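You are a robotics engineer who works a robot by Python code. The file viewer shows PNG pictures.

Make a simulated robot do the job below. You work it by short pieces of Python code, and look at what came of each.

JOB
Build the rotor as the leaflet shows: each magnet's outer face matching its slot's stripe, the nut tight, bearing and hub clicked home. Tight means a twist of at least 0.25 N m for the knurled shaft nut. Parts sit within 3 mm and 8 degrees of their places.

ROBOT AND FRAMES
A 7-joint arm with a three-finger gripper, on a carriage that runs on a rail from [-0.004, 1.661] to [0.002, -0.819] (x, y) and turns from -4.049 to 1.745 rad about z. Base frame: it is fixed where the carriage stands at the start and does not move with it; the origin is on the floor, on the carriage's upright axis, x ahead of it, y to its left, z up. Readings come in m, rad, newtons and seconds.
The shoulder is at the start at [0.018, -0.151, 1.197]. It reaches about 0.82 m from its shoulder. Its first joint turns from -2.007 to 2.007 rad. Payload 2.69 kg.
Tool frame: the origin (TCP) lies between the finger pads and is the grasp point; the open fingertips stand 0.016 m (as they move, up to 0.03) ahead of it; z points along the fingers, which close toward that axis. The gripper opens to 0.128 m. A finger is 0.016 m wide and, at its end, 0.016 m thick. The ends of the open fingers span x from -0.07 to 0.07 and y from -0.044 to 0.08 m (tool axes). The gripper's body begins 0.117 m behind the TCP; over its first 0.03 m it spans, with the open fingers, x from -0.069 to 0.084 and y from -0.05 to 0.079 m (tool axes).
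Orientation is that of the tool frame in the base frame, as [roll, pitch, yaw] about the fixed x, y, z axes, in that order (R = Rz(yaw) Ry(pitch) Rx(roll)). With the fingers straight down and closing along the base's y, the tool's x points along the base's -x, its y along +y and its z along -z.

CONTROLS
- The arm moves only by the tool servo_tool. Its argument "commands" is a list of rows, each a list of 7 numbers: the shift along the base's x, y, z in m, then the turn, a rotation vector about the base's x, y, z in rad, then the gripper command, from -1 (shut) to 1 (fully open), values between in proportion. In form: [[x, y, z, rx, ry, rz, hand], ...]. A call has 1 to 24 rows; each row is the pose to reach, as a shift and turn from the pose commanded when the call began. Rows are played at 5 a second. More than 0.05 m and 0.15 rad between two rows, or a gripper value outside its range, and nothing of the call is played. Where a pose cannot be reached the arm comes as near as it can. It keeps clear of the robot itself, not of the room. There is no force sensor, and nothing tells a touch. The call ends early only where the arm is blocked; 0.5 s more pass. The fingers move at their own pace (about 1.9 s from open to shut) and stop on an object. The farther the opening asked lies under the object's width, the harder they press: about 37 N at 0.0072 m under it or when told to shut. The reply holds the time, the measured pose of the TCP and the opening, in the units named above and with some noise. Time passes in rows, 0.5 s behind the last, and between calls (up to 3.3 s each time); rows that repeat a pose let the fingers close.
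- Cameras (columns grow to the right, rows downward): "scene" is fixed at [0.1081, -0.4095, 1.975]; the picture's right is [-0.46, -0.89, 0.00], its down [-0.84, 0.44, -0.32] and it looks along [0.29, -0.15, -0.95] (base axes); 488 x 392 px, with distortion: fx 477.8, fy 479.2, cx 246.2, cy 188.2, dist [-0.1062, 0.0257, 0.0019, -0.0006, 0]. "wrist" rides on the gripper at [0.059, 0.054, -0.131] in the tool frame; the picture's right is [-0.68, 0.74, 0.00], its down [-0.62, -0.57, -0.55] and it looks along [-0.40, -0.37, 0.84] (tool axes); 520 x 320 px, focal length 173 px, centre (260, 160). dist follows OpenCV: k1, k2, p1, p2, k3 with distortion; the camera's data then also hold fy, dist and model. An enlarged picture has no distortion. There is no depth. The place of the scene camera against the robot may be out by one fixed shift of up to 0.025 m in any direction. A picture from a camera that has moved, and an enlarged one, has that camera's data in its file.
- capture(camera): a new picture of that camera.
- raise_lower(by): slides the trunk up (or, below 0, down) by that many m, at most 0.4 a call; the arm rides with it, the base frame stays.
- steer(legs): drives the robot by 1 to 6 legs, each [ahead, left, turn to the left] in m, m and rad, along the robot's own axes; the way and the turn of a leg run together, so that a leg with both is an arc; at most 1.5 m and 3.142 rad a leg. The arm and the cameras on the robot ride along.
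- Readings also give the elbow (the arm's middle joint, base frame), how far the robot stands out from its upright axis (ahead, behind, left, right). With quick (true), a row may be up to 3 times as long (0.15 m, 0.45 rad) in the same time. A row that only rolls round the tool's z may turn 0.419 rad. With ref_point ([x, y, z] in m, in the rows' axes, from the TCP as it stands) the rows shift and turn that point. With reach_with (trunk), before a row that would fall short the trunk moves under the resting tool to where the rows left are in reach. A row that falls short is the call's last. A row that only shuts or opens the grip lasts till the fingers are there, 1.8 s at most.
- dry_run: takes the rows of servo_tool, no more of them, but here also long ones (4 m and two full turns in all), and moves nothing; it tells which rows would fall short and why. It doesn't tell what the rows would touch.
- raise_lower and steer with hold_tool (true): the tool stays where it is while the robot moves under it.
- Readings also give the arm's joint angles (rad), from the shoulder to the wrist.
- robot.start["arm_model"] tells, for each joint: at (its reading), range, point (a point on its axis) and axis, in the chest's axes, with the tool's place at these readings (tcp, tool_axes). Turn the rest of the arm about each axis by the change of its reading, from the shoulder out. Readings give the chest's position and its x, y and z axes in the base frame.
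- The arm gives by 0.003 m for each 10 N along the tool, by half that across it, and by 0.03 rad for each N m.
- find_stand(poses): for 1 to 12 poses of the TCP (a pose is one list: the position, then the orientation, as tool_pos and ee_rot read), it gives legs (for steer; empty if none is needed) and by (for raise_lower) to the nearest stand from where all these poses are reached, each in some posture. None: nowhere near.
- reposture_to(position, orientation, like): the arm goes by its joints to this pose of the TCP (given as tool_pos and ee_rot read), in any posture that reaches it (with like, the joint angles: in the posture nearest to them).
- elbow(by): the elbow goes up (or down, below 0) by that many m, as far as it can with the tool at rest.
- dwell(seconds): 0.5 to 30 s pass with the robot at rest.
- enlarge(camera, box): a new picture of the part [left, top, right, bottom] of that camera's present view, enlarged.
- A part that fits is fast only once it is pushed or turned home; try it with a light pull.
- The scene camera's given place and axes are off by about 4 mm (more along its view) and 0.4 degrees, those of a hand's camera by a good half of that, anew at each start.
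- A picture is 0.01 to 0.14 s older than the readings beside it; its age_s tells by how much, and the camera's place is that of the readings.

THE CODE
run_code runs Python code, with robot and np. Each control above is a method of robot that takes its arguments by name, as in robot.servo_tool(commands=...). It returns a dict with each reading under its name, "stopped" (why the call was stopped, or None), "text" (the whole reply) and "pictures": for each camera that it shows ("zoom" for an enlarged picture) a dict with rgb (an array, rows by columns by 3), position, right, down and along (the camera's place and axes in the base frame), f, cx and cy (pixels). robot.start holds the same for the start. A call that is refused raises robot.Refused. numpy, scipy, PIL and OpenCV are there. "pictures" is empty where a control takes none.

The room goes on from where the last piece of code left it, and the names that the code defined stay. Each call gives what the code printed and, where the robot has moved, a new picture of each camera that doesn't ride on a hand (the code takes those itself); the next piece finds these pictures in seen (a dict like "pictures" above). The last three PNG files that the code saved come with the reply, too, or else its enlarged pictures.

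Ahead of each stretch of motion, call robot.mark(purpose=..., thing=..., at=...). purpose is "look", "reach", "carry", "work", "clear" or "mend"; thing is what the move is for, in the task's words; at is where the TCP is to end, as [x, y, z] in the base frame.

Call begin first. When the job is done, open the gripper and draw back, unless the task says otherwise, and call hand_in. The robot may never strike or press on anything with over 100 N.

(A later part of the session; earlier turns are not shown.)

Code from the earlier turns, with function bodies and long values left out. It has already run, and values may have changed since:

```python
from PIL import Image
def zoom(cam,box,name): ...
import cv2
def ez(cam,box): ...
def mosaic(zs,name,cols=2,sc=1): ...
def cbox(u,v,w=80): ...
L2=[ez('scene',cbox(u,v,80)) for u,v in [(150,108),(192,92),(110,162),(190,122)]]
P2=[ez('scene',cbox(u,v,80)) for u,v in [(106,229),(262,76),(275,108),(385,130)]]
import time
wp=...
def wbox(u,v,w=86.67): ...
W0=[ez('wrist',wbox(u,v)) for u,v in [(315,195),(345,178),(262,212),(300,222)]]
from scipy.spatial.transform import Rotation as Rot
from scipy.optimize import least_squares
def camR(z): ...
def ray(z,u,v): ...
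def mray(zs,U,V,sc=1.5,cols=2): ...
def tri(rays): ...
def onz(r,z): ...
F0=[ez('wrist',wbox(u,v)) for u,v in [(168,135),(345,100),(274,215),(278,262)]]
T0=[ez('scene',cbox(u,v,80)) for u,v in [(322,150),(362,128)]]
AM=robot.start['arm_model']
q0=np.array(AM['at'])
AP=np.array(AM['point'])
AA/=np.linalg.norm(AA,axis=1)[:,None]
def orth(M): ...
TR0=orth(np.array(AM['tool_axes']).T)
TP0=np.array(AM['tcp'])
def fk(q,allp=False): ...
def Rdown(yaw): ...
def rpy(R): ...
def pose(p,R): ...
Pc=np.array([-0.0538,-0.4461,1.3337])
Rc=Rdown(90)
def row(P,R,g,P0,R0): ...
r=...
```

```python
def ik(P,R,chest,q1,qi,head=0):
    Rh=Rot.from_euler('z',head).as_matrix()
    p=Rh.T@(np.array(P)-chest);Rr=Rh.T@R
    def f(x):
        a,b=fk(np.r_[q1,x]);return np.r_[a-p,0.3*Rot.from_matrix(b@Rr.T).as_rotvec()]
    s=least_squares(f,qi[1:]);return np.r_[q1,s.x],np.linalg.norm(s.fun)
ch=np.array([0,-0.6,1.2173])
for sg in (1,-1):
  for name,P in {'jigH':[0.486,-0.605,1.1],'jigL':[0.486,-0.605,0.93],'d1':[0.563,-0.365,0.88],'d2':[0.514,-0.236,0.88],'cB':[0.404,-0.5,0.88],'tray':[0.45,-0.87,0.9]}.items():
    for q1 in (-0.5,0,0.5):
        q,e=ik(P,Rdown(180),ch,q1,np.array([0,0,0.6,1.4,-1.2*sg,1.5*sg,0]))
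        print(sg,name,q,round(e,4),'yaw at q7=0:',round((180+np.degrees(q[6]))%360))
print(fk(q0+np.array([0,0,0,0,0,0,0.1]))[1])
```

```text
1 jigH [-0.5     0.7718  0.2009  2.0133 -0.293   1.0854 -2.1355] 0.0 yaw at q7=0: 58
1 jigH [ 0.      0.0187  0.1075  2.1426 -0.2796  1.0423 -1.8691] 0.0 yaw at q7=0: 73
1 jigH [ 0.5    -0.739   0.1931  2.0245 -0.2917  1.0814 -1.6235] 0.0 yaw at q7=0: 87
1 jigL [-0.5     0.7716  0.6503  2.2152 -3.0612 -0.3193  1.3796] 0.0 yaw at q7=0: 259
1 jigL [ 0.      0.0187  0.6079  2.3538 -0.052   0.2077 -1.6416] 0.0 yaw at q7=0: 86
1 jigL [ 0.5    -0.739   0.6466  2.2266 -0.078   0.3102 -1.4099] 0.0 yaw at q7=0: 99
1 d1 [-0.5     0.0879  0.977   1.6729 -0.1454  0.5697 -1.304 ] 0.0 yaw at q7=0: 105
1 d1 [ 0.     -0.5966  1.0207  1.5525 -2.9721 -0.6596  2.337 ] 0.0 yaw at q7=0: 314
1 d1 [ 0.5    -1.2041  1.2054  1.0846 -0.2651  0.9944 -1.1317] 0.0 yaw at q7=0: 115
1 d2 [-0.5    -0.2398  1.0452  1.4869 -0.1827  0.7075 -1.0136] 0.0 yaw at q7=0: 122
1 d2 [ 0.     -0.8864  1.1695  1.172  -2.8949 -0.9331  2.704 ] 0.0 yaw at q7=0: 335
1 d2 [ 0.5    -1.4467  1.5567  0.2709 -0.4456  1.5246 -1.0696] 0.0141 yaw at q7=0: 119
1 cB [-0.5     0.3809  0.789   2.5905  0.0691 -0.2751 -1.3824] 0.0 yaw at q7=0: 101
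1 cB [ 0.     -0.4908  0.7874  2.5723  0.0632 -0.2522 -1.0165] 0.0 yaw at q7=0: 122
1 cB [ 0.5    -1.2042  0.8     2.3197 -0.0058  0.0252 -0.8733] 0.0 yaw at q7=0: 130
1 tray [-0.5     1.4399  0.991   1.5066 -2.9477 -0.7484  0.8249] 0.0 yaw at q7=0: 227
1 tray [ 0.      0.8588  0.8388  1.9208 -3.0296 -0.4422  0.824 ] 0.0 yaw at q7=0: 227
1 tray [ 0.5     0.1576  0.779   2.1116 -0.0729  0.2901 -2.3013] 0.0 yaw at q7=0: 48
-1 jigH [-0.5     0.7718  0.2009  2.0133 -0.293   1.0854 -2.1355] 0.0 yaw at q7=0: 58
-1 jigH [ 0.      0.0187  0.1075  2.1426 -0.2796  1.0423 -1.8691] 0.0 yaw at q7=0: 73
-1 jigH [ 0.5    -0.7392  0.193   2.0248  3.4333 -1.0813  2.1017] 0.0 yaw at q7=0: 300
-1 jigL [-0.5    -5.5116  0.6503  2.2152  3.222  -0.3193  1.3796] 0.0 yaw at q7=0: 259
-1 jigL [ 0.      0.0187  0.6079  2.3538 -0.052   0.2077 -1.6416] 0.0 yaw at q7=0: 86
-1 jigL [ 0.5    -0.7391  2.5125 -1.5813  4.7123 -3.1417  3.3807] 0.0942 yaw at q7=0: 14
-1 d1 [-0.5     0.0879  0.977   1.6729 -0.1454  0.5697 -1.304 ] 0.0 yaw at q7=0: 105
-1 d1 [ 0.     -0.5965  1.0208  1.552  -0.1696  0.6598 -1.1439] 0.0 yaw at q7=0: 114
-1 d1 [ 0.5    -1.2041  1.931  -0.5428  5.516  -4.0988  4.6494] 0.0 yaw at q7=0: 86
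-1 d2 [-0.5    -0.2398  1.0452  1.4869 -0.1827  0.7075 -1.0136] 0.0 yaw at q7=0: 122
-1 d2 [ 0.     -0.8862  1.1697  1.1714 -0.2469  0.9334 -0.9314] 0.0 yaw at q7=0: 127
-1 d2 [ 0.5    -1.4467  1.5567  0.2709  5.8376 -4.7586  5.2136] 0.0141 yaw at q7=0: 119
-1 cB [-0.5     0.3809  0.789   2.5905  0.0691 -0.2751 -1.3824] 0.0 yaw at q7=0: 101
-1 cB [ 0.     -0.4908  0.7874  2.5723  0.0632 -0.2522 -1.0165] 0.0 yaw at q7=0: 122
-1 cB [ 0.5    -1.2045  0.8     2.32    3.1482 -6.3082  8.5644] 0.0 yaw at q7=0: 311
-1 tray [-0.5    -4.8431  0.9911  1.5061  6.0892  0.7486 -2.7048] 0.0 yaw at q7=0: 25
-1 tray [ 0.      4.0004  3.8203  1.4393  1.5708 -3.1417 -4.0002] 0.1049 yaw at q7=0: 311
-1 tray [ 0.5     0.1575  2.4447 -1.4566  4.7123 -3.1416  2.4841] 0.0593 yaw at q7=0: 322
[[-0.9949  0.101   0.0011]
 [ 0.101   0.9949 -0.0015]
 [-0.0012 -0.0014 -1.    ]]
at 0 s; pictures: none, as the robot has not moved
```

```python
for cz in (1.12,1.07):
  ch=np.array([0,-0.58,cz]);print(cz)
  for name,P,q1s in [('jigH',[0.486,-0.605,1.12],(0,0.4)),('jigL',[0.486,-0.605,0.94],(0,0.4)),('d1',[0.563,-0.365,0.88],(-0.4,0.2)),('d2',[0.514,-0.236,0.88],(-0.5,0)),('cB',[0.404,-0.5,0.88],(0,0.5)),('tray',[0.45,-0.87,0.9],(0.3,0.8)),('trayH',[0.45,-0.87,1.1],(0.6,))]:
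    for q1 in q1s:
        q,e=ik(P,Rdown(90),ch,q1,np.array([0,0,0.4,1.8,-0.3,1.0,0]))
        print(' ',name,q,round(e,4),'yaw at q7=0:',round((90+np.degrees(q[6]))%360))
print('board corner',tri([mray(L2,1462,545),mray(W0,440,386)]), onz(mray(L2,115,1122),0.85))
```

```text
1.12
  jigH [ 0.      0.093  -0.0017  1.7528 -0.5028  1.6653 -0.5957] 0.0 yaw at q7=0: 56
  jigH [ 0.4    -0.5274  0.0454  1.6974 -0.5074  1.6762 -0.3799] 0.0 yaw at q7=0: 68
  jigL [ 0.      0.093   0.254   2.2671 -0.1863  0.7206 -0.2792] 0.0 yaw at q7=0: 74
  jigL [ 0.4    -0.5274  0.2897  2.2074 -0.1941  0.7487 -0.0666] 0.0 yaw at q7=0: 86
  d1 [-0.4    -0.0052  0.7064  1.7356 -0.2123  0.8138  0.193 ] 0.0 yaw at q7=0: 101
  d1 [ 0.2    -0.8139  0.8104  1.5068 -0.2553  0.9618  0.3587] 0.0 yaw at q7=0: 111
  d2 [-0.5    -0.2041  0.7745  1.5857 -0.2402  0.9107  0.464 ] 0.0 yaw at q7=0: 117
  d2 [ 0.     -0.8583  0.8992  1.3125 -0.294   1.0885  0.5644] 0.0 yaw at q7=0: 122
  cB [ 0.     -0.4038  0.3193  2.6256 -0.057   0.2272  0.3468] 0.0 yaw at q7=0: 110
  cB [ 0.5    -1.145   0.4164  2.3895 -0.098   0.3882  0.547 ] 0.0 yaw at q7=0: 121
  tray [ 0.3     0.493   0.5382  1.9794 -0.1874  0.7247 -0.9804] 0.0 yaw at q7=0: 34
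  tray [ 0.8    -0.2361  0.5141  2.0294 -0.179   0.6942 -0.7429] 0.0 yaw at q7=0: 47
  trayH [ 0.6     0.0584  0.209   1.5693 -0.4878  1.6296 -1.1461] 0.0 yaw at q7=0: 24
1.07
  jigH [ 0.      0.093   0.0118  1.524  -0.6412  1.9608 -0.7341] 0.0 yaw at q7=0: 48
  jigH [ 0.4    -0.5274  0.0607  1.4655 -0.6485  1.9747 -0.521 ] 0.0 yaw at q7=0: 60
  jigL [ 0.      0.093   0.1353  2.1685 -0.2601  0.9779 -0.353 ] 0.0 yaw at q7=0: 70
  jigL [ 0.4    -0.5274  0.1764  2.1109 -0.266   0.9976 -0.1386] 0.0 yaw at q7=0: 82
  d1 [-0.4    -0.0052  0.6015  1.6875 -0.2654  0.9956  0.1399] 0.0 yaw at q7=0: 98
  d1 [ 0.2    -0.8139  0.7178  1.4559 -0.3085  1.1344  0.3055] 0.0 yaw at q7=0: 108
  d2 [-0.5    -0.2041  0.6779  1.5361 -0.2931  1.0857  0.4111] 0.0 yaw at q7=0: 114
  d2 [ 0.     -0.8583  0.8158  1.2563 -0.3492  1.2583  0.5092] 0.0 yaw at q7=0: 119
  cB [ 0.     -0.4038  0.1096  2.5604 -0.1392  0.5463  0.2646] 0.0 yaw at q7=0: 105
  cB [ 0.5    -1.145   0.2513  2.3346 -0.1655  0.6445  0.4795] 0.0 yaw at q7=0: 117
  tray [ 0.3     0.493   0.4249  1.9167 -0.2467  0.9328 -1.0397] 0.0 yaw at q7=0: 30
  tray [ 0.8    -0.2361  0.3969  1.9663 -0.2391  0.907  -0.803 ] 0.0 yaw at q7=0: 44
  trayH [ 0.6     0.0584  0.2183  1.3434 -0.6223  1.9238 -1.2806] 0.0 yaw at q7=0: 17
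board corner (array([ 0.6339, -0.6458,  0.8545]), [array([-0.001 , -0.0034,  0.0003]), array([ 0.001 ,  0.0034, -0.0003])]) [ 0.6408 -0.2211  0.85  ]
at 0 s; pictures: none, as the robot has not moved
```

```python
LOG=[]
class S: pass
st=S()
def rep(r):
    LOG.append({k:v for k,v in r.items() if k!='pictures'})
    print('t',r['time'],'pos',r['tool_pos'],'rot',r['ee_rot'],'open',r['opening'],'q',r['joint angles'],'chest',r['chest position'],'STOP' if r['stopped'] else '',r['stopped'] or '')
robot.mark(purpose='reach',thing='first brass end disc',at=[0.563,-0.365,0.88])
r=robot.steer(legs=[[0.0015,-0.63,0]]);print(r['text'])
r=robot.raise_lower(by=-0.10);rep(r)
ch=np.array(r['chest position'])
P=np.array([0.44,-0.84,1.10]);R=Rdown(150)
q,e=ik(P,R,ch,0.4,np.array([0,0,0.2,1.6,-0.5,1.6,-2]));print(q,e)
r=robot.reposture_to(position=P.tolist(),orientation=rpy(R).tolist(),like=q.tolist());print(r['text']);rep(r)
st.P=P;st.R=R;st.g=1.0
w=robot.capture(camera='wrist')['pictures']['wrist'];print({k:v for k,v in w.items() if k!='rgb'})
mosaic([w],'a.png',1,2)
```

```text
time: 3.9
tool_pos: [-0.0613, -1.0716, 1.3343]
ee_rot: [-3.138, 0.002, 3.122]
opening: 0.1277
joint angles: [1.843, -0.031, 0.248, 0.906, -1.089, 2.632, -2.901]
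elbow: [-0.01, -0.879, 1.4859]
trunk travel left (down, up): [-0.834, 0.156]
robot x, y, heading: [0.0026, -0.6235, -0.022]
stands out: [0.218, 0.218, 2.499, 0.499]
chest position: [0.0025, -0.6259, 1.2178]
chest axes: [[0.9998, -0.0185, -0.0003], [0.0185, 0.9998, 0.0004], [0.0003, -0.0004, 1.0]]
t 5.6 pos [-0.0598, -1.0714, 1.234] rot [-3.138, 0.002, 3.122] open 0.1277 q [1.841, -0.028, 0.246, 0.909, -1.084, 2.625, -2.896] chest [0.0015, -0.6259, 1.1182]  
[ 0.4     0.1793  0.0347  1.7877 -0.4645  1.5724 -2.0909] 2.2756116054268778e-14
time: 8.7
tool_pos: [0.4398, -0.8405, 1.1004]
ee_rot: [3.14, 0.003, -2.098]
opening: 0.1277
joint angles: [0.424, 0.112, 0.03, 1.791, -0.464, 1.576, -2.066]
elbow: [0.2416, -0.7175, 1.4044]
trunk travel left (down, up): [-0.734, 0.256]
robot x, y, heading: [0.0027, -0.6237, -0.022]
stands out: [0.522, 0.219, 2.499, 0.405]
chest position: [0.0014, -0.6261, 1.1177]
chest axes: [[0.9998, -0.0186, 0.0001], [0.0186, 0.9998, 0.0001], [-0.0001, -0.0001, 1.0]]
t 8.7 pos [0.4398, -0.8405, 1.1004] rot [3.14, 0.003, -2.098] open 0.1277 q [0.424, 0.112, 0.03, 1.791, -0.464, 1.576, -2.066] chest [0.0014, -0.6261, 1.1177]  
{'position': array([ 0.3631, -0.8643,  1.2315]), 'right': array([-0.2966,  0.955 ,  0.0016]), 'down': array([0.7976, 0.2468, 0.5504]), 'along': array([ 0.5253,  0.1645, -0.8349]), 'f': 173.4, 'cx': 260.0, 'cy': 160.0, 'age_s': 0.044}
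at 9 s; pictures: scene, a.png
```

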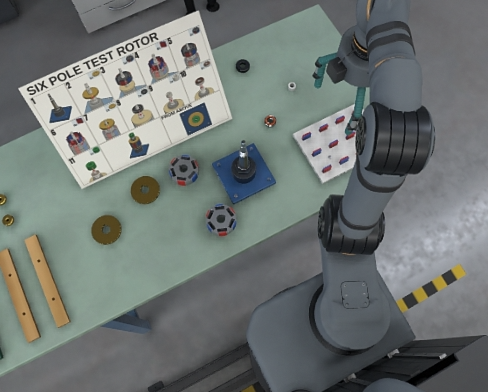

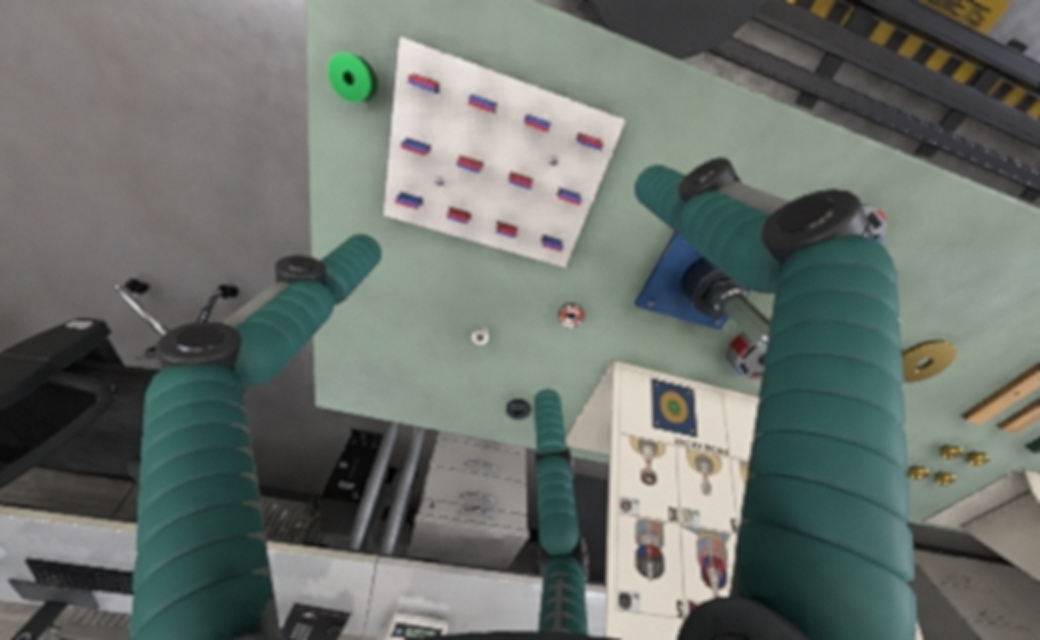

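```python
import pickle,os
os.makedirs('v',exist_ok=True)
VIEWS={}
def big(name,box=(0,0,520,320),cam='wrist'):
    if cam=='wrist': W,H,f0,cx0,cy0=520,320,173.4,260,160
    else: W,H,f0,cx0,cy0=488,392,477.8,246.2,188.2
    tw,th=W/6,H/6
    l,t,r_,b=box
    nx=max(1,int(np.ceil((r_-l-tw)/(tw*0.93)))+1);ny=max(1,int(np.ceil((b-t-th)/(th*0.92)))+1)
    xs=np.linspace(l,max(l,r_-tw),nx);ys=np.linspace(t,max(t,b-th),ny)
    zs=[ez(cam,[float(x),float(y),float(min(W,x+tw)),float(min(H,y+th))]) for y in ys for x in xs]
    F=float(np.median([z['f'] for z in zs]))
    x0=min(-z['cx']/z['f'] for z in zs)*F;y0=min(-z['cy']/z['f'] for z in zs)*F
    x1=max((W-z['cx'])/z['f'] for z in zs)*F;y1=max((H-z['cy'])/z['f'] for z in zs)*F
    cx,cy=-x0,-y0;w,h=int(x1-x0),int(y1-y0)
    acc=np.zeros((h,w,3),np.float32);ws=np.zeros((h,w),np.float32)
    wt=np.minimum(np.minimum(np.arange(W),np.arange(W)[::-1])[None,:],np.minimum(np.arange(H),np.arange(H)[::-1])[:,None]).astype(np.float32)
    wt=np.clip(wt-1,0.001,12)
    for z in zs:
        s=F/z['f'];M=np.array([[s,0,cx-0.5-s*(z['cx']-0.5)],[0,s,cy-0.5-s*(z['cy']-0.5)]])
        a=cv2.warpAffine(z['rgb'].astype(np.float32),M,(w,h),flags=cv2.INTER_CUBIC,borderMode=cv2.BORDER_REPLICATE);ww=cv2.warpAffine(wt,M,(w,h))
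        acc+=a*ww[...,None];ws+=ww
    im=np.clip(acc/np.maximum(ws,1e-6)[...,None],0,255).astype(np.uint8)
    V={k:zs[0][k] for k in ('position','right','down','along')};V.update(rgb=im,f=F,cx=cx,cy=cy,cam=cam,name=name,log=LOG[-1] if LOG else None,Pcmd=getattr(st,'P',None),Rcmd=getattr(st,'R',None))
    VIEWS[name]=V;pickle.dump(V,open(f'v/{name}.pkl','wb'))
    return V
def show(V,name='a.png',crop=None,sc=None,im=None):
    im=V['rgb'] if im is None else im
    if crop: im=im[max(0,int(crop[1])):int(crop[3]),max(0,int(crop[0])):int(crop[2])]
    if sc is None: sc=min(1500/im.shape[1],1200/im.shape[0],2.5)
    Image.fromarray(cv2.resize(im,None,fx=sc,fy=sc,interpolation=cv2.INTER_AREA if sc<1 else cv2.INTER_CUBIC)).save(name);print(name,'scale',round(sc,4),im.shape)
t=time.time()
V1=big('v1',(150,10,490,225));print(time.time()-t)
show(V1,'a.png',crop=(0,0,1100,800),sc=1.3);show(V1,'b.png',crop=(450,750,1450,1290),sc=1.5)
S1=big('s1',(80,45,300,250),'scene');show(S1,'c.png',sc=1)
```

```text
23.657763481140137
a.png scale 1.3 (800, 1100, 3)
b.png scale 1.5 (538, 1000, 3)
c.png scale 1 (1234, 1328, 3)
at 9 s; pictures: a.png, b.png, c.png
```

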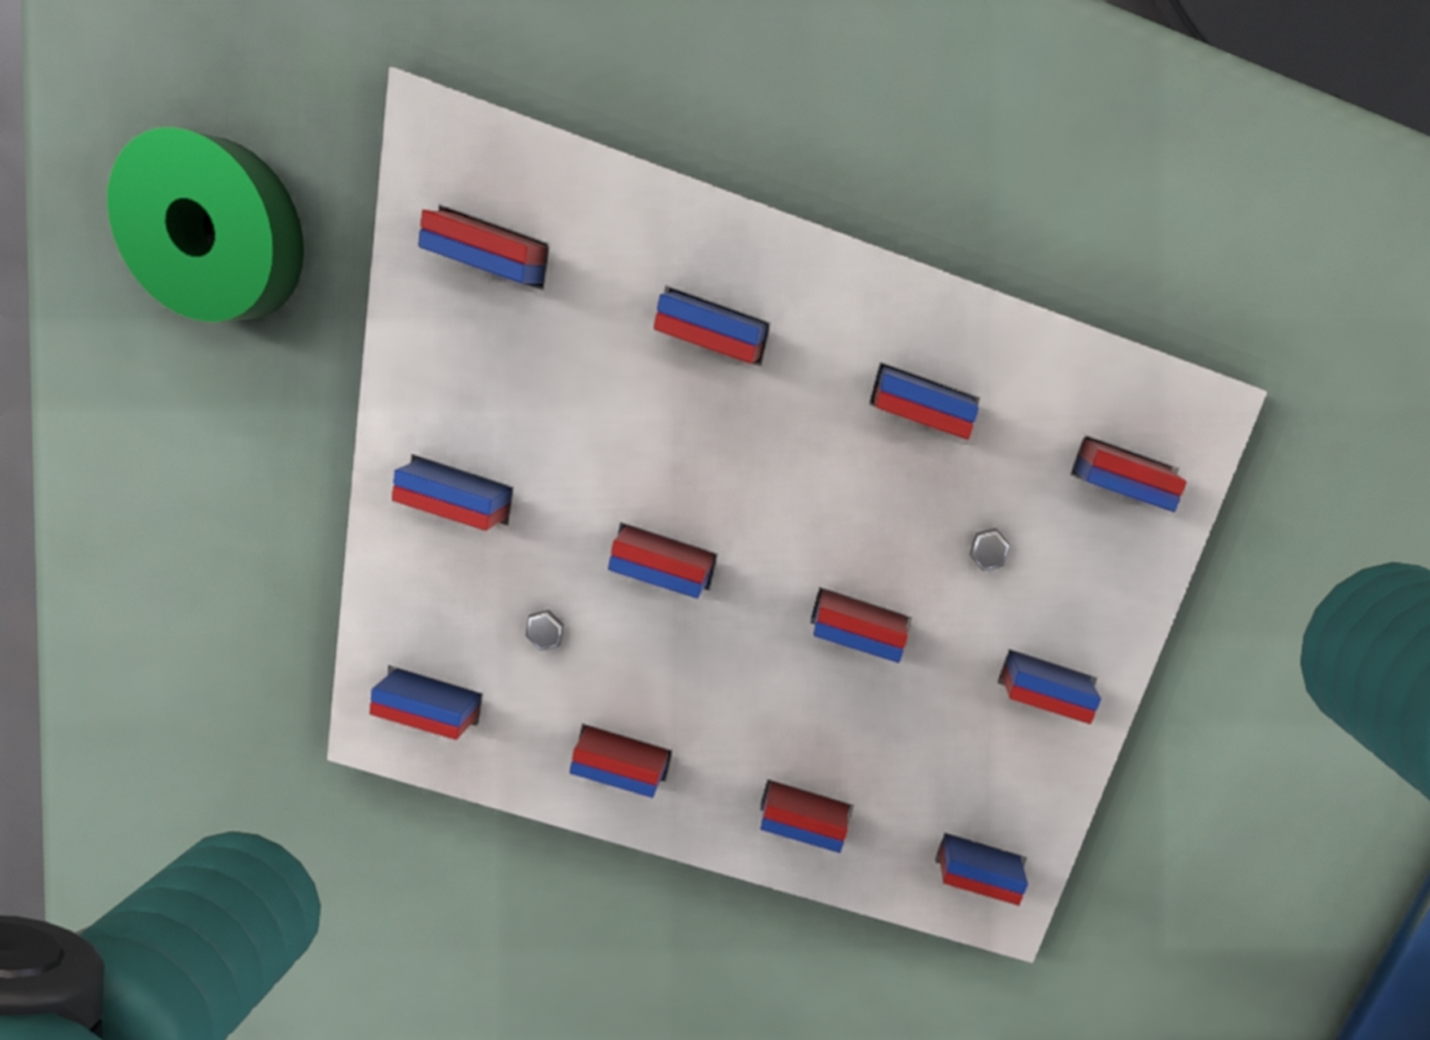

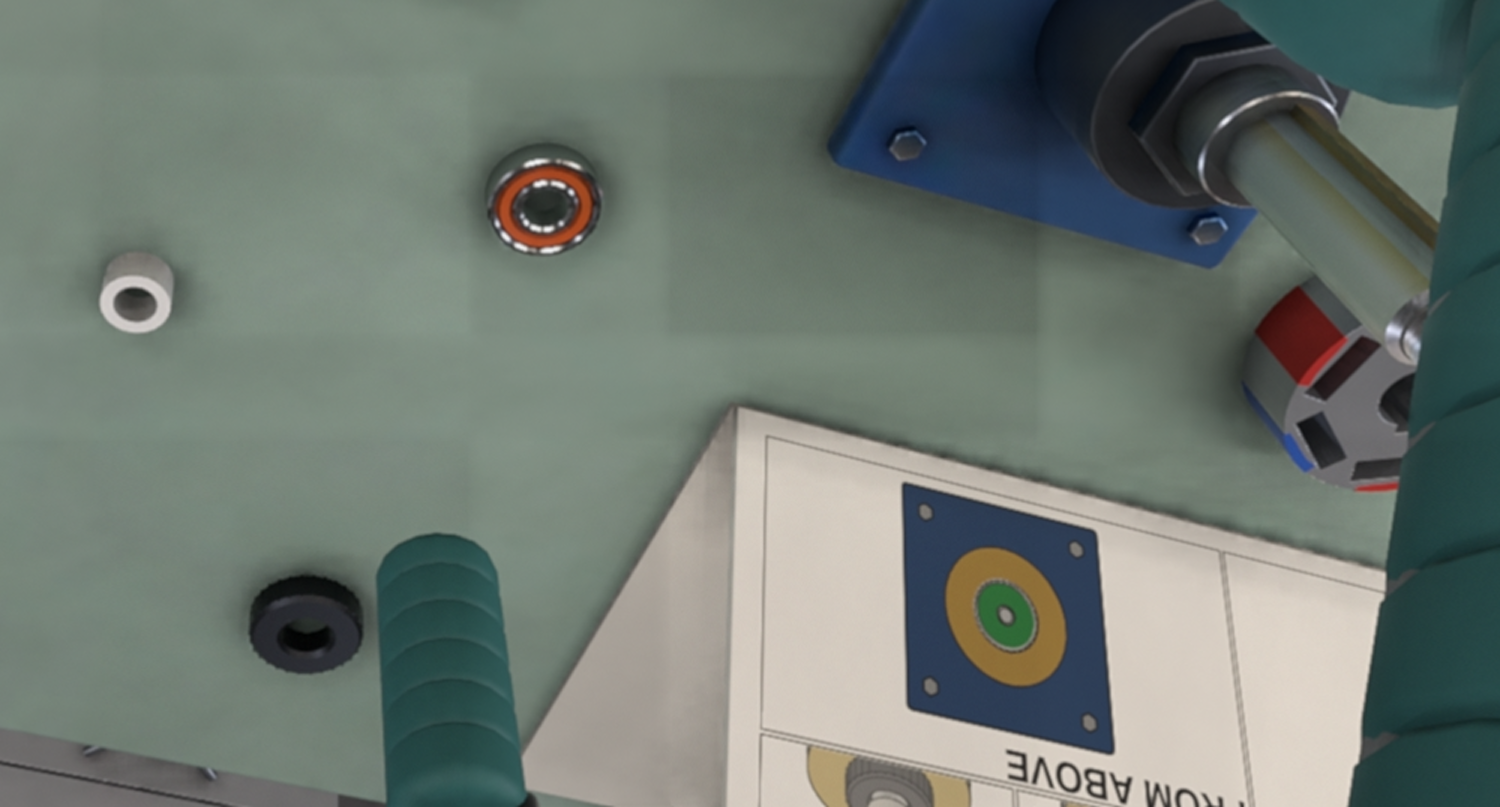

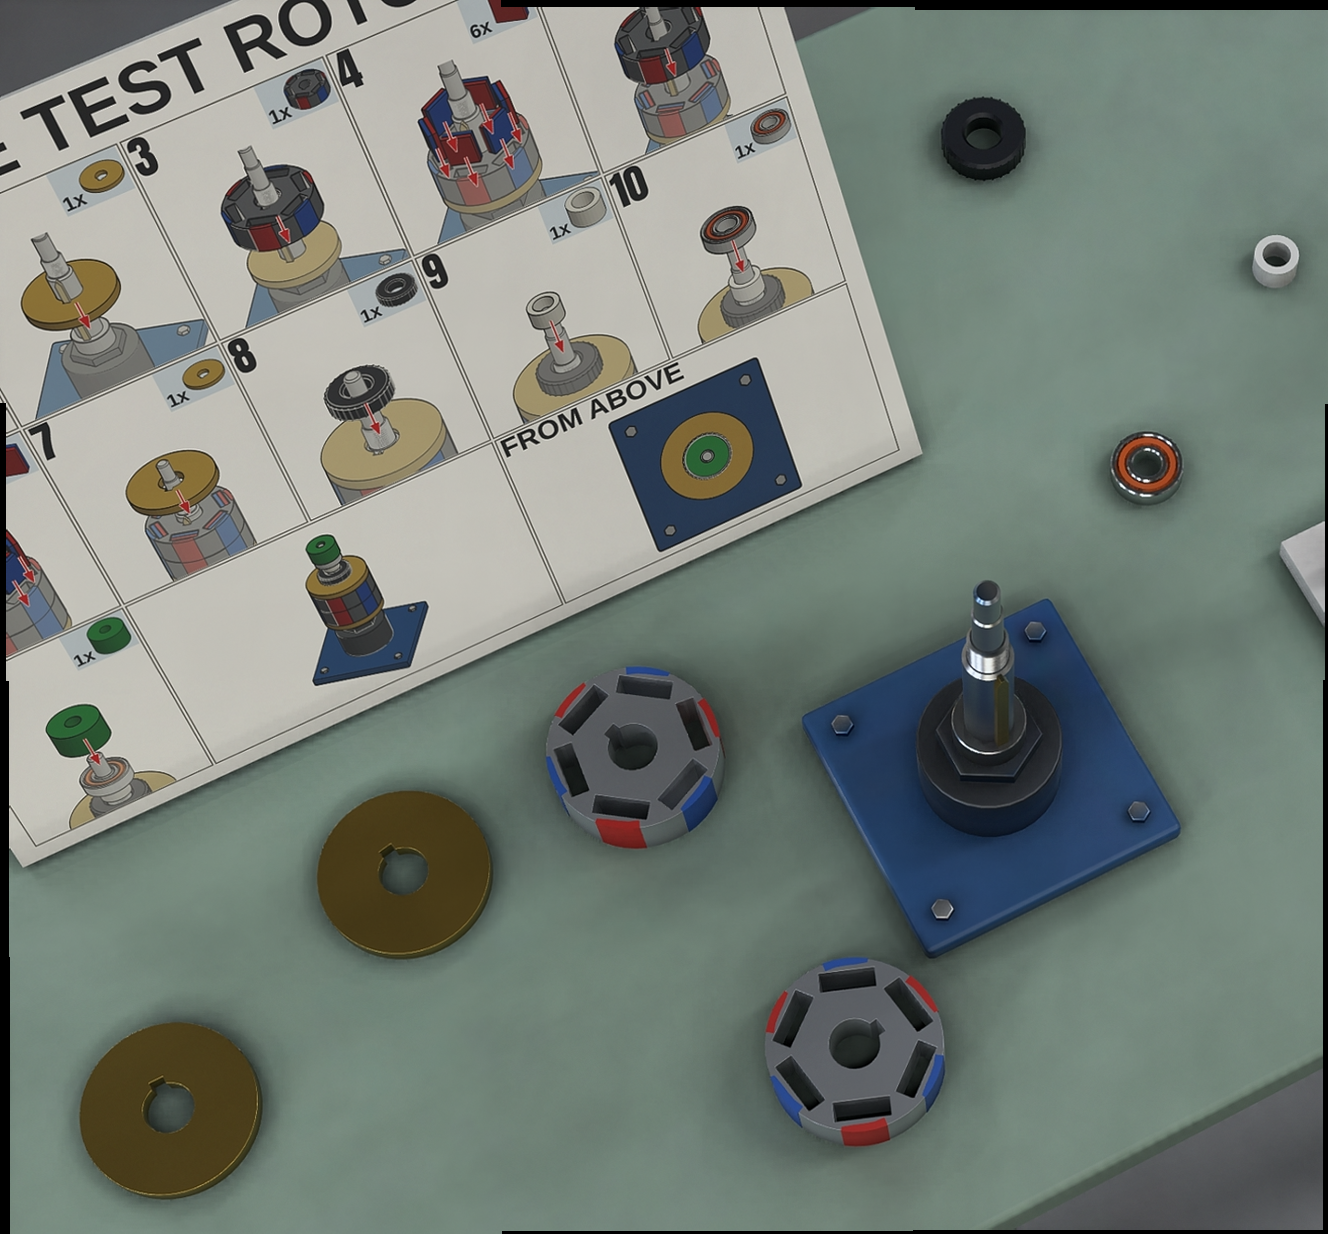

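```python
def sray(u,v):
    p=robot.start['pictures']['scene'];K=np.array([[p['f'],0,p['cx']],[0,p['fy'],p['cy']],[0,0,1]])
    x=cv2.undistortPoints(np.array([[[u,v]]],float),K,np.array(p['dist']))[0,0]
    d=camR(p)@np.r_[x,1];return np.array(p['position']),d/np.linalg.norm(d)
print('top corner',tri([sray(197,11),ray(wp,358,278)]))
# nominal mount from start
Rm=TR0.T@camR(wp);tm=TR0.T@(wp['position']-(TP0+np.array([0.0006,0,1.2173])))
print(Rm.T,tm)
def toolFromCam(V,Rm_=None,tm_=None):
    R=camR(V)@(Rm if Rm_ is None else Rm_).T;return np.array(V['position'])-R@(tm if tm_ is None else tm_),R
p,R=toolFromCam(V1);print(p,rpy(R),LOG[-1]['tool_pos'],LOG[-1]['ee_rot'])
L=LOG[-1];a,b=fk(np.array(L['joint angles']));C=np.array(L['chest axes']).T;print(C@a+L['chest position'],rpy(orth(C@b)),C)
for i in range(3):
    r=robot.capture(camera='wrist');print(r['taken'] if 'taken' in r else None,r['pictures']['wrist']['position'])
# triangulate v0 with v1 (wrist only)
def vr(V,U,Vv,sc=1,off=(0,0)): return ray(V,U/sc+off[0],Vv/sc+off[1])
for k,a,b in [('hub',mray(W0,202,820),vr(V1,190,227,1.3)),('tb',mray(W0,377,798),vr(V1,544,631,1.3)),('tc',mray(W0,197,748),vr(V1,390,67,1.3)),
  ('bear',mray(W0,1177,655),vr(V1,545,207,1.5,(450,750))),('sp',mray(W0,1104,779),vr(V1,135,304,1.5,(450,750))),('nut',mray(W0,1329,806),vr(V1,306,637,1.5,(450,750))),
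  ('b3',mray(W0,335,315),vr(V1,907,146,1.5,(450,750))),('b2',mray(W0,484,230),vr(V1,1208,232,1.5,(450,750)))]:
    X,e=tri([a,b]);print(k,X,2*e[0])
```

```text
top corner (array([ 0.7821, -0.6429,  1.1228]), [array([-0.001 , -0.0038,  0.0002]), array([ 0.001 ,  0.0038, -0.0002])])
[[-0.6774  0.7356 -0.0011]
 [-0.6148 -0.5669 -0.5483]
 [-0.404  -0.3707  0.8363]] [ 0.0593  0.0536 -0.1313]
[ 0.4396 -0.8397  1.1004] [-3.1402  0.0022 -2.0963] [0.4398, -0.8405, 1.1004] [3.14, 0.003, -2.098]
[ 0.4397 -0.8402  1.1001] [ 3.1403  0.002  -2.0965] [[ 0.9998  0.0186 -0.0001]
 [-0.0186  0.9998 -0.0001]
 [ 0.0001  0.0001  1.    ]]
 [ 0.3631 -0.8643  1.2315]
 [ 0.3631 -0.8643  1.2315]
 [ 0.3631 -0.8643  1.2315]
hub [ 0.3975 -1.0019  0.8784] [-0.0017 -0.0021  0.0006]
tb [ 0.458  -0.9163  0.8728] [-0.0016 -0.0015 -0.0002]
tc [ 0.3578 -0.9664  0.8693] [-0.0021 -0.0025  0.0008]
bear [ 0.5676 -0.7331  0.8695] [-0.0012 -0.0007 -0.0009]
sp [ 0.633  -0.8338  0.8694] [-0.0005 -0.0003 -0.0004]
nut [ 0.7506 -0.7462  0.87  ] [-0.0001 -0.     -0.0001]
b3 [ 0.5175 -0.6513  0.8764] [-0.0011 -0.0007 -0.0009]
b2 [ 0.5173 -0.5589  0.8763] [-0.0007 -0.0004 -0.0007]
at 9 s; pictures: none, as the robot has not moved
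```

```python
def gcmd(op): return float(np.clip(op/0.064-1,-1,1))
st.yaw=150.
def Ry(yaw,tilt=None):
    R=Rdown(yaw)
    return R if tilt is None else Rot.from_rotvec(tilt).as_matrix()@R
st.tilt=np.zeros(3)
def plan(wps,v=0.045,w=0.145,smooth=0):
    """wps: list of dict(P,yaw,g,tilt,n,v). returns list of states"""
    cur=np.r_[st.P,st.yaw,st.g,st.tilt];out=[]
    for wp_ in wps:
        nx=cur.copy()
        if 'P' in wp_: nx[:3]=wp_['P']
        if 'd' in wp_: nx[:3]+=wp_['d']
        if 'yaw' in wp_: nx[3]=wp_['yaw']
        if 'g' in wp_: nx[4]=wp_['g']
        if 'op' in wp_: nx[4]=gcmd(wp_['op'])
        if 'tilt' in wp_: nx[5:8]=wp_['tilt']
        ang=np.hypot(np.radians(nx[3]-cur[3]),np.linalg.norm(nx[5:8]-cur[5:8]))
        n=max(wp_.get('n',1),int(np.ceil(np.linalg.norm(nx[:3]-cur[:3])/wp_.get('v',v)-1e-9)),int(np.ceil(ang/wp_.get('w',w)-1e-9)))
        for i in range(1,n+1):
            s=cur+(nx-cur)*i/n
            if wp_.get('gnow'): s[4]=nx[4]
            out.append(s)
        cur=nx
    return out
def rowsof(ss): return [row(s[:3],Ry(s[3],s[5:8]),s[4],st.P,st.R) for s in ss]
def play(ss,**kw):
    r=None
    nch=int(np.ceil(len(ss)/24));m=int(np.ceil(len(ss)/nch))
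    for i in range(0,len(ss),m):
        c=ss[i:i+m]
        r=robot.servo_tool(commands=rowsof(c),**kw)
        s=c[-1];st.P=s[:3].copy();st.yaw=s[3];st.g=s[4];st.tilt=s[5:8].copy();st.R=Ry(s[3],s[5:8])
        r['Pcmd']=st.P.copy();r['Rcmd']=st.R.copy()
        rep(r)
        if r['stopped'] or 'short' in r['text']:
            print(r['text']);raise RuntimeError('stopped')
    return r
def go(*wps,**kw): return play(plan(list(wps)),**kw)
def dry(*wps):
    ss=plan(list(wps));idx=np.unique(np.linspace(0,len(ss)-1,min(24,len(ss))).round().astype(int))
    print(robot.dry_run(commands=rowsof([ss[i] for i in idx]))['text'])
def where(V=None):
    if V is None: V=robot.capture(camera='wrist')['pictures']['wrist']
    p,R=toolFromCam(V);L=LOG[-1]
    a,b=fk(np.array(L['joint angles']));C=orth(np.array(L['chest axes']).T)
    e=lambda R_:np.degrees(Rot.from_matrix(R_@st.R.T).as_rotvec()).round(2)
    print('err mm cam',((p-st.P)*1e3).round(2),e(R),'read',((np.array(L['tool_pos'])-st.P)*1e3).round(2),e(Rot.from_euler('xyz',L['ee_rot']).as_matrix()),'fk',((C@a+L['chest position']-st.P)*1e3).round(2),e(C@b))
    return V
dry(dict(P=[0.44,-0.62,1.10],yaw=75),dict(P=[0.50,-0.45,1.06],yaw=10),dict(P=[0.549,-0.365,0.95],yaw=-25),dict(P=[0.549,-0.365,0.885]))
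r=go(dict(P=[0.44,-0.62,1.10],yaw=75,op=0.115));print(r['text'])
w=where();mosaic([w],'a.png',1,2)
```

```text
every row is in reach
t 11.3 pos [0.4393, -0.621, 1.1016] rot [-3.139, 0.003, 2.879] open 0.1151 q [-0.272, 0.398, -0.145, 1.97, -0.466, 1.566, -0.342] chest [0.0027, -0.6253, 1.1176]  
time: 11.3
tool_pos: [0.4393, -0.621, 1.1016]
ee_rot: [-3.139, 0.003, 2.879]
opening: 0.1151
joint angles: [-0.272, 0.398, -0.145, 1.97, -0.466, 1.566, -0.342]
elbow: [0.2064, -0.5868, 1.408]
joints allow a turn about the tool's z of: [3.491, -2.967]
trunk travel left (down, up): [-0.734, 0.256]
robot x, y, heading: [0.0027, -0.6237, -0.022]
stands out: [0.51, 0.218, 2.499, 0.405]
chest position: [0.0027, -0.6253, 1.1176]
chest axes: [[0.9998, -0.0186, 0.0], [0.0186, 0.9998, 0.0003], [0.0, -0.0003, 1.0]]
err mm cam [-1.03 -0.85  1.68] [-0.32 -0.07 -0.09] read [-0.7 -1.   1.6] [-0.19 -0.13 -0.05] fk [ 0.38 -0.95  2.24] [-0.23 -0.1  -0.09]
at 11 s; pictures: scene, a.png
```

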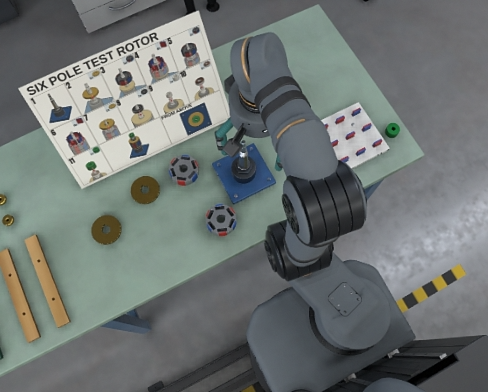

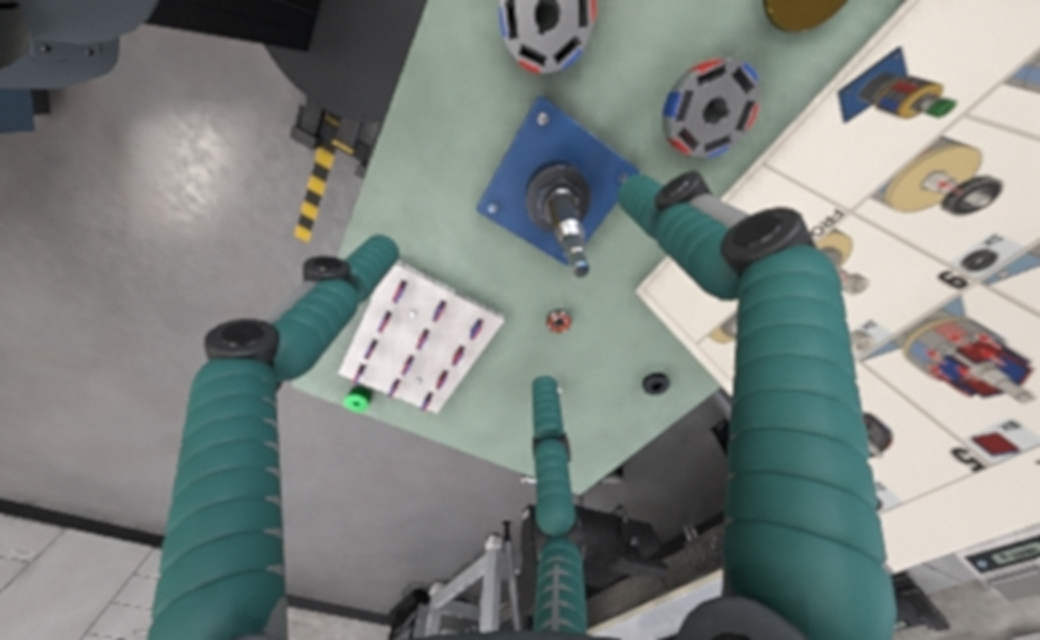

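```python
V2=big('v2',(150,0,420,225));where(V2)
show(V2,'a.png',crop=(480,0,1480,850),sc=1.4);show(V2,'b.png',crop=(50,680,1200,1290),sc=1.3)
```

```text
err mm cam [-1.03 -0.85  1.68] [-0.32 -0.07 -0.09] read [-0.7 -1.   1.6] [-0.19 -0.13 -0.05] fk [ 0.38 -0.95  2.24] [-0.23 -0.1  -0.09]
a.png scale 1.4 (850, 1000, 3)
b.png scale 1.3 (610, 1150, 3)
at 11 s; pictures: a.png, b.png
```

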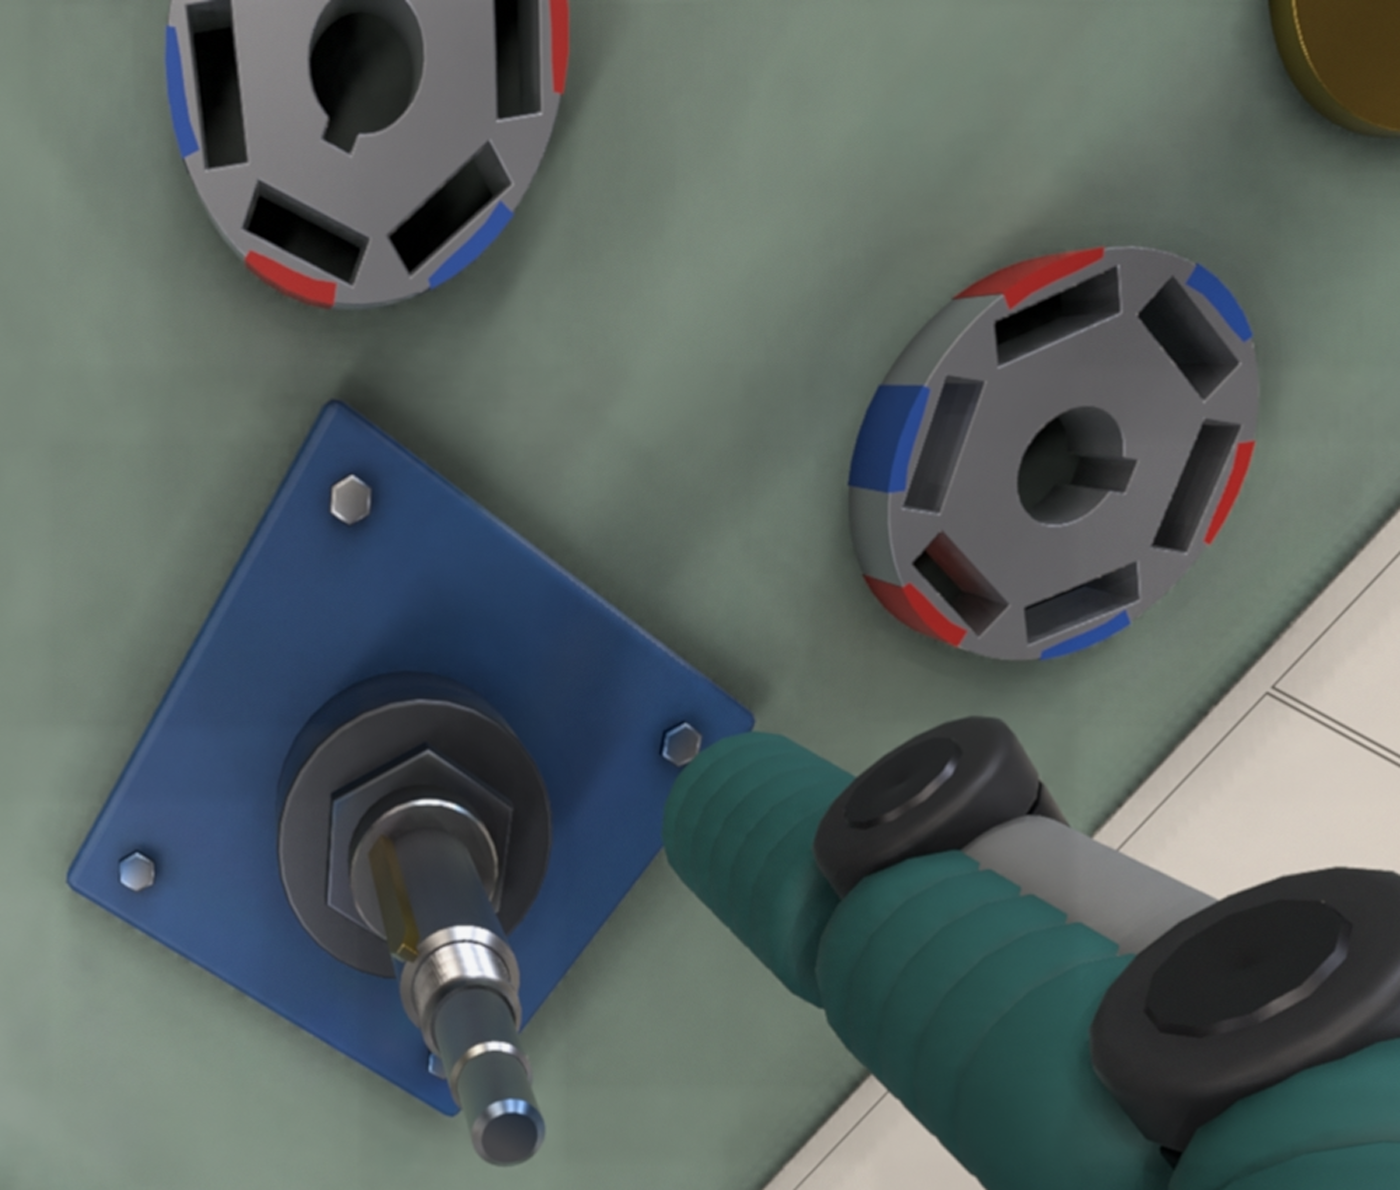

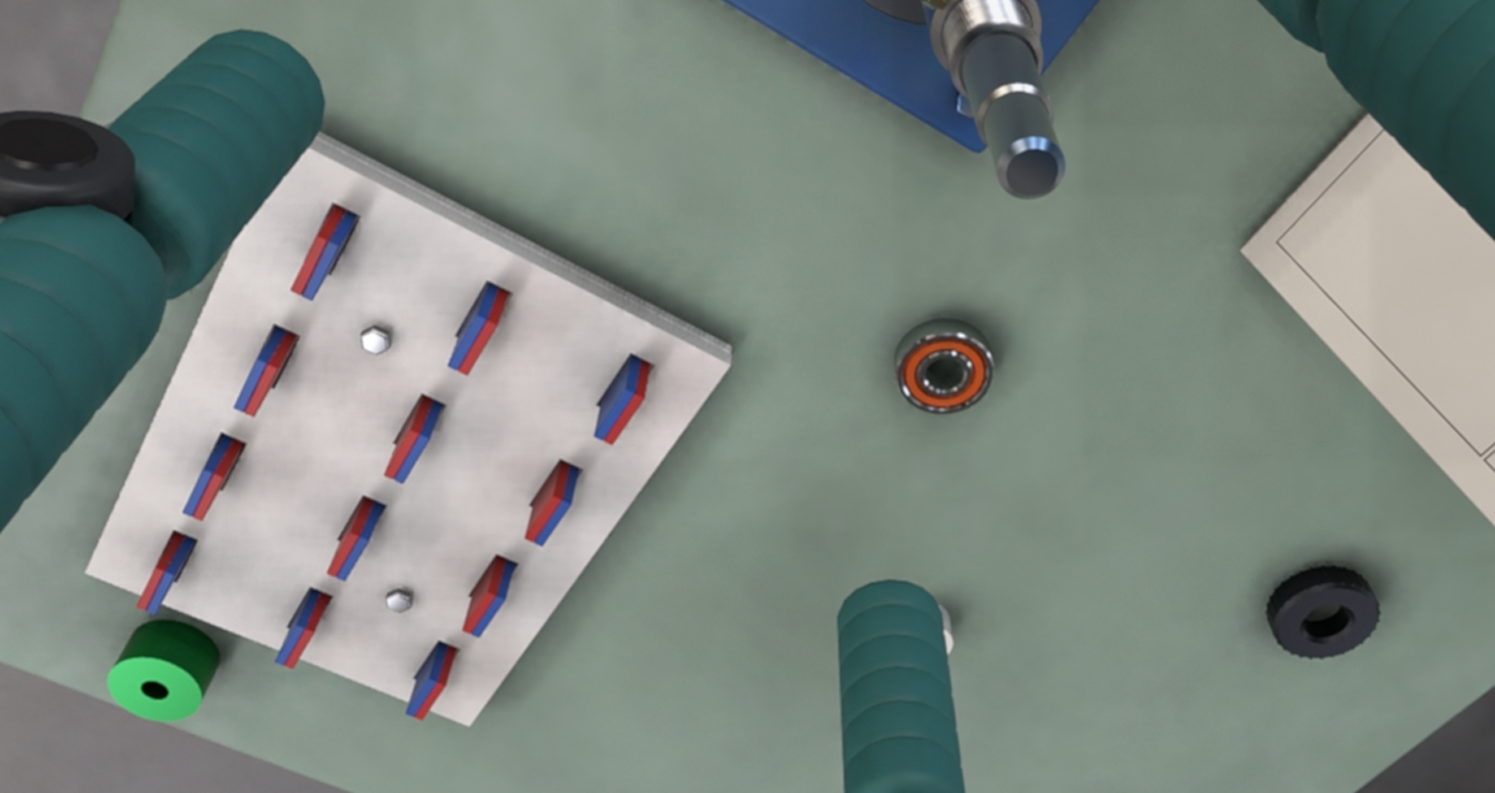

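```python
r=go(dict(P=[0.50,-0.46,1.08],yaw=15,op=0.102))
w=where();mosaic([w],'c.png',1,2)
V3=big('v3',(150,0,420,225))
show(V3,'a.png',sc=0.9)
```

```text
t 13.4 pos [0.4992, -0.4592, 1.0806] rot [3.141, 0.002, 1.826] open 0.1023 q [-0.712, 0.483, 0.194, 1.658, -0.45, 1.531, 1.077] chest [0.0027, -0.6249, 1.1176]  
err mm cam [0.38 1.59 0.91] [-0.03 -0.13 -0.22] read [-0.8  0.8  0.6] [-0.1  -0.06 -0.38] fk [0.53 1.7  1.72] [-0.07 -0.16 -0.29]
a.png scale 0.9 (1349, 1619, 3)
at 13 s; pictures: scene, c.png, a.png
```

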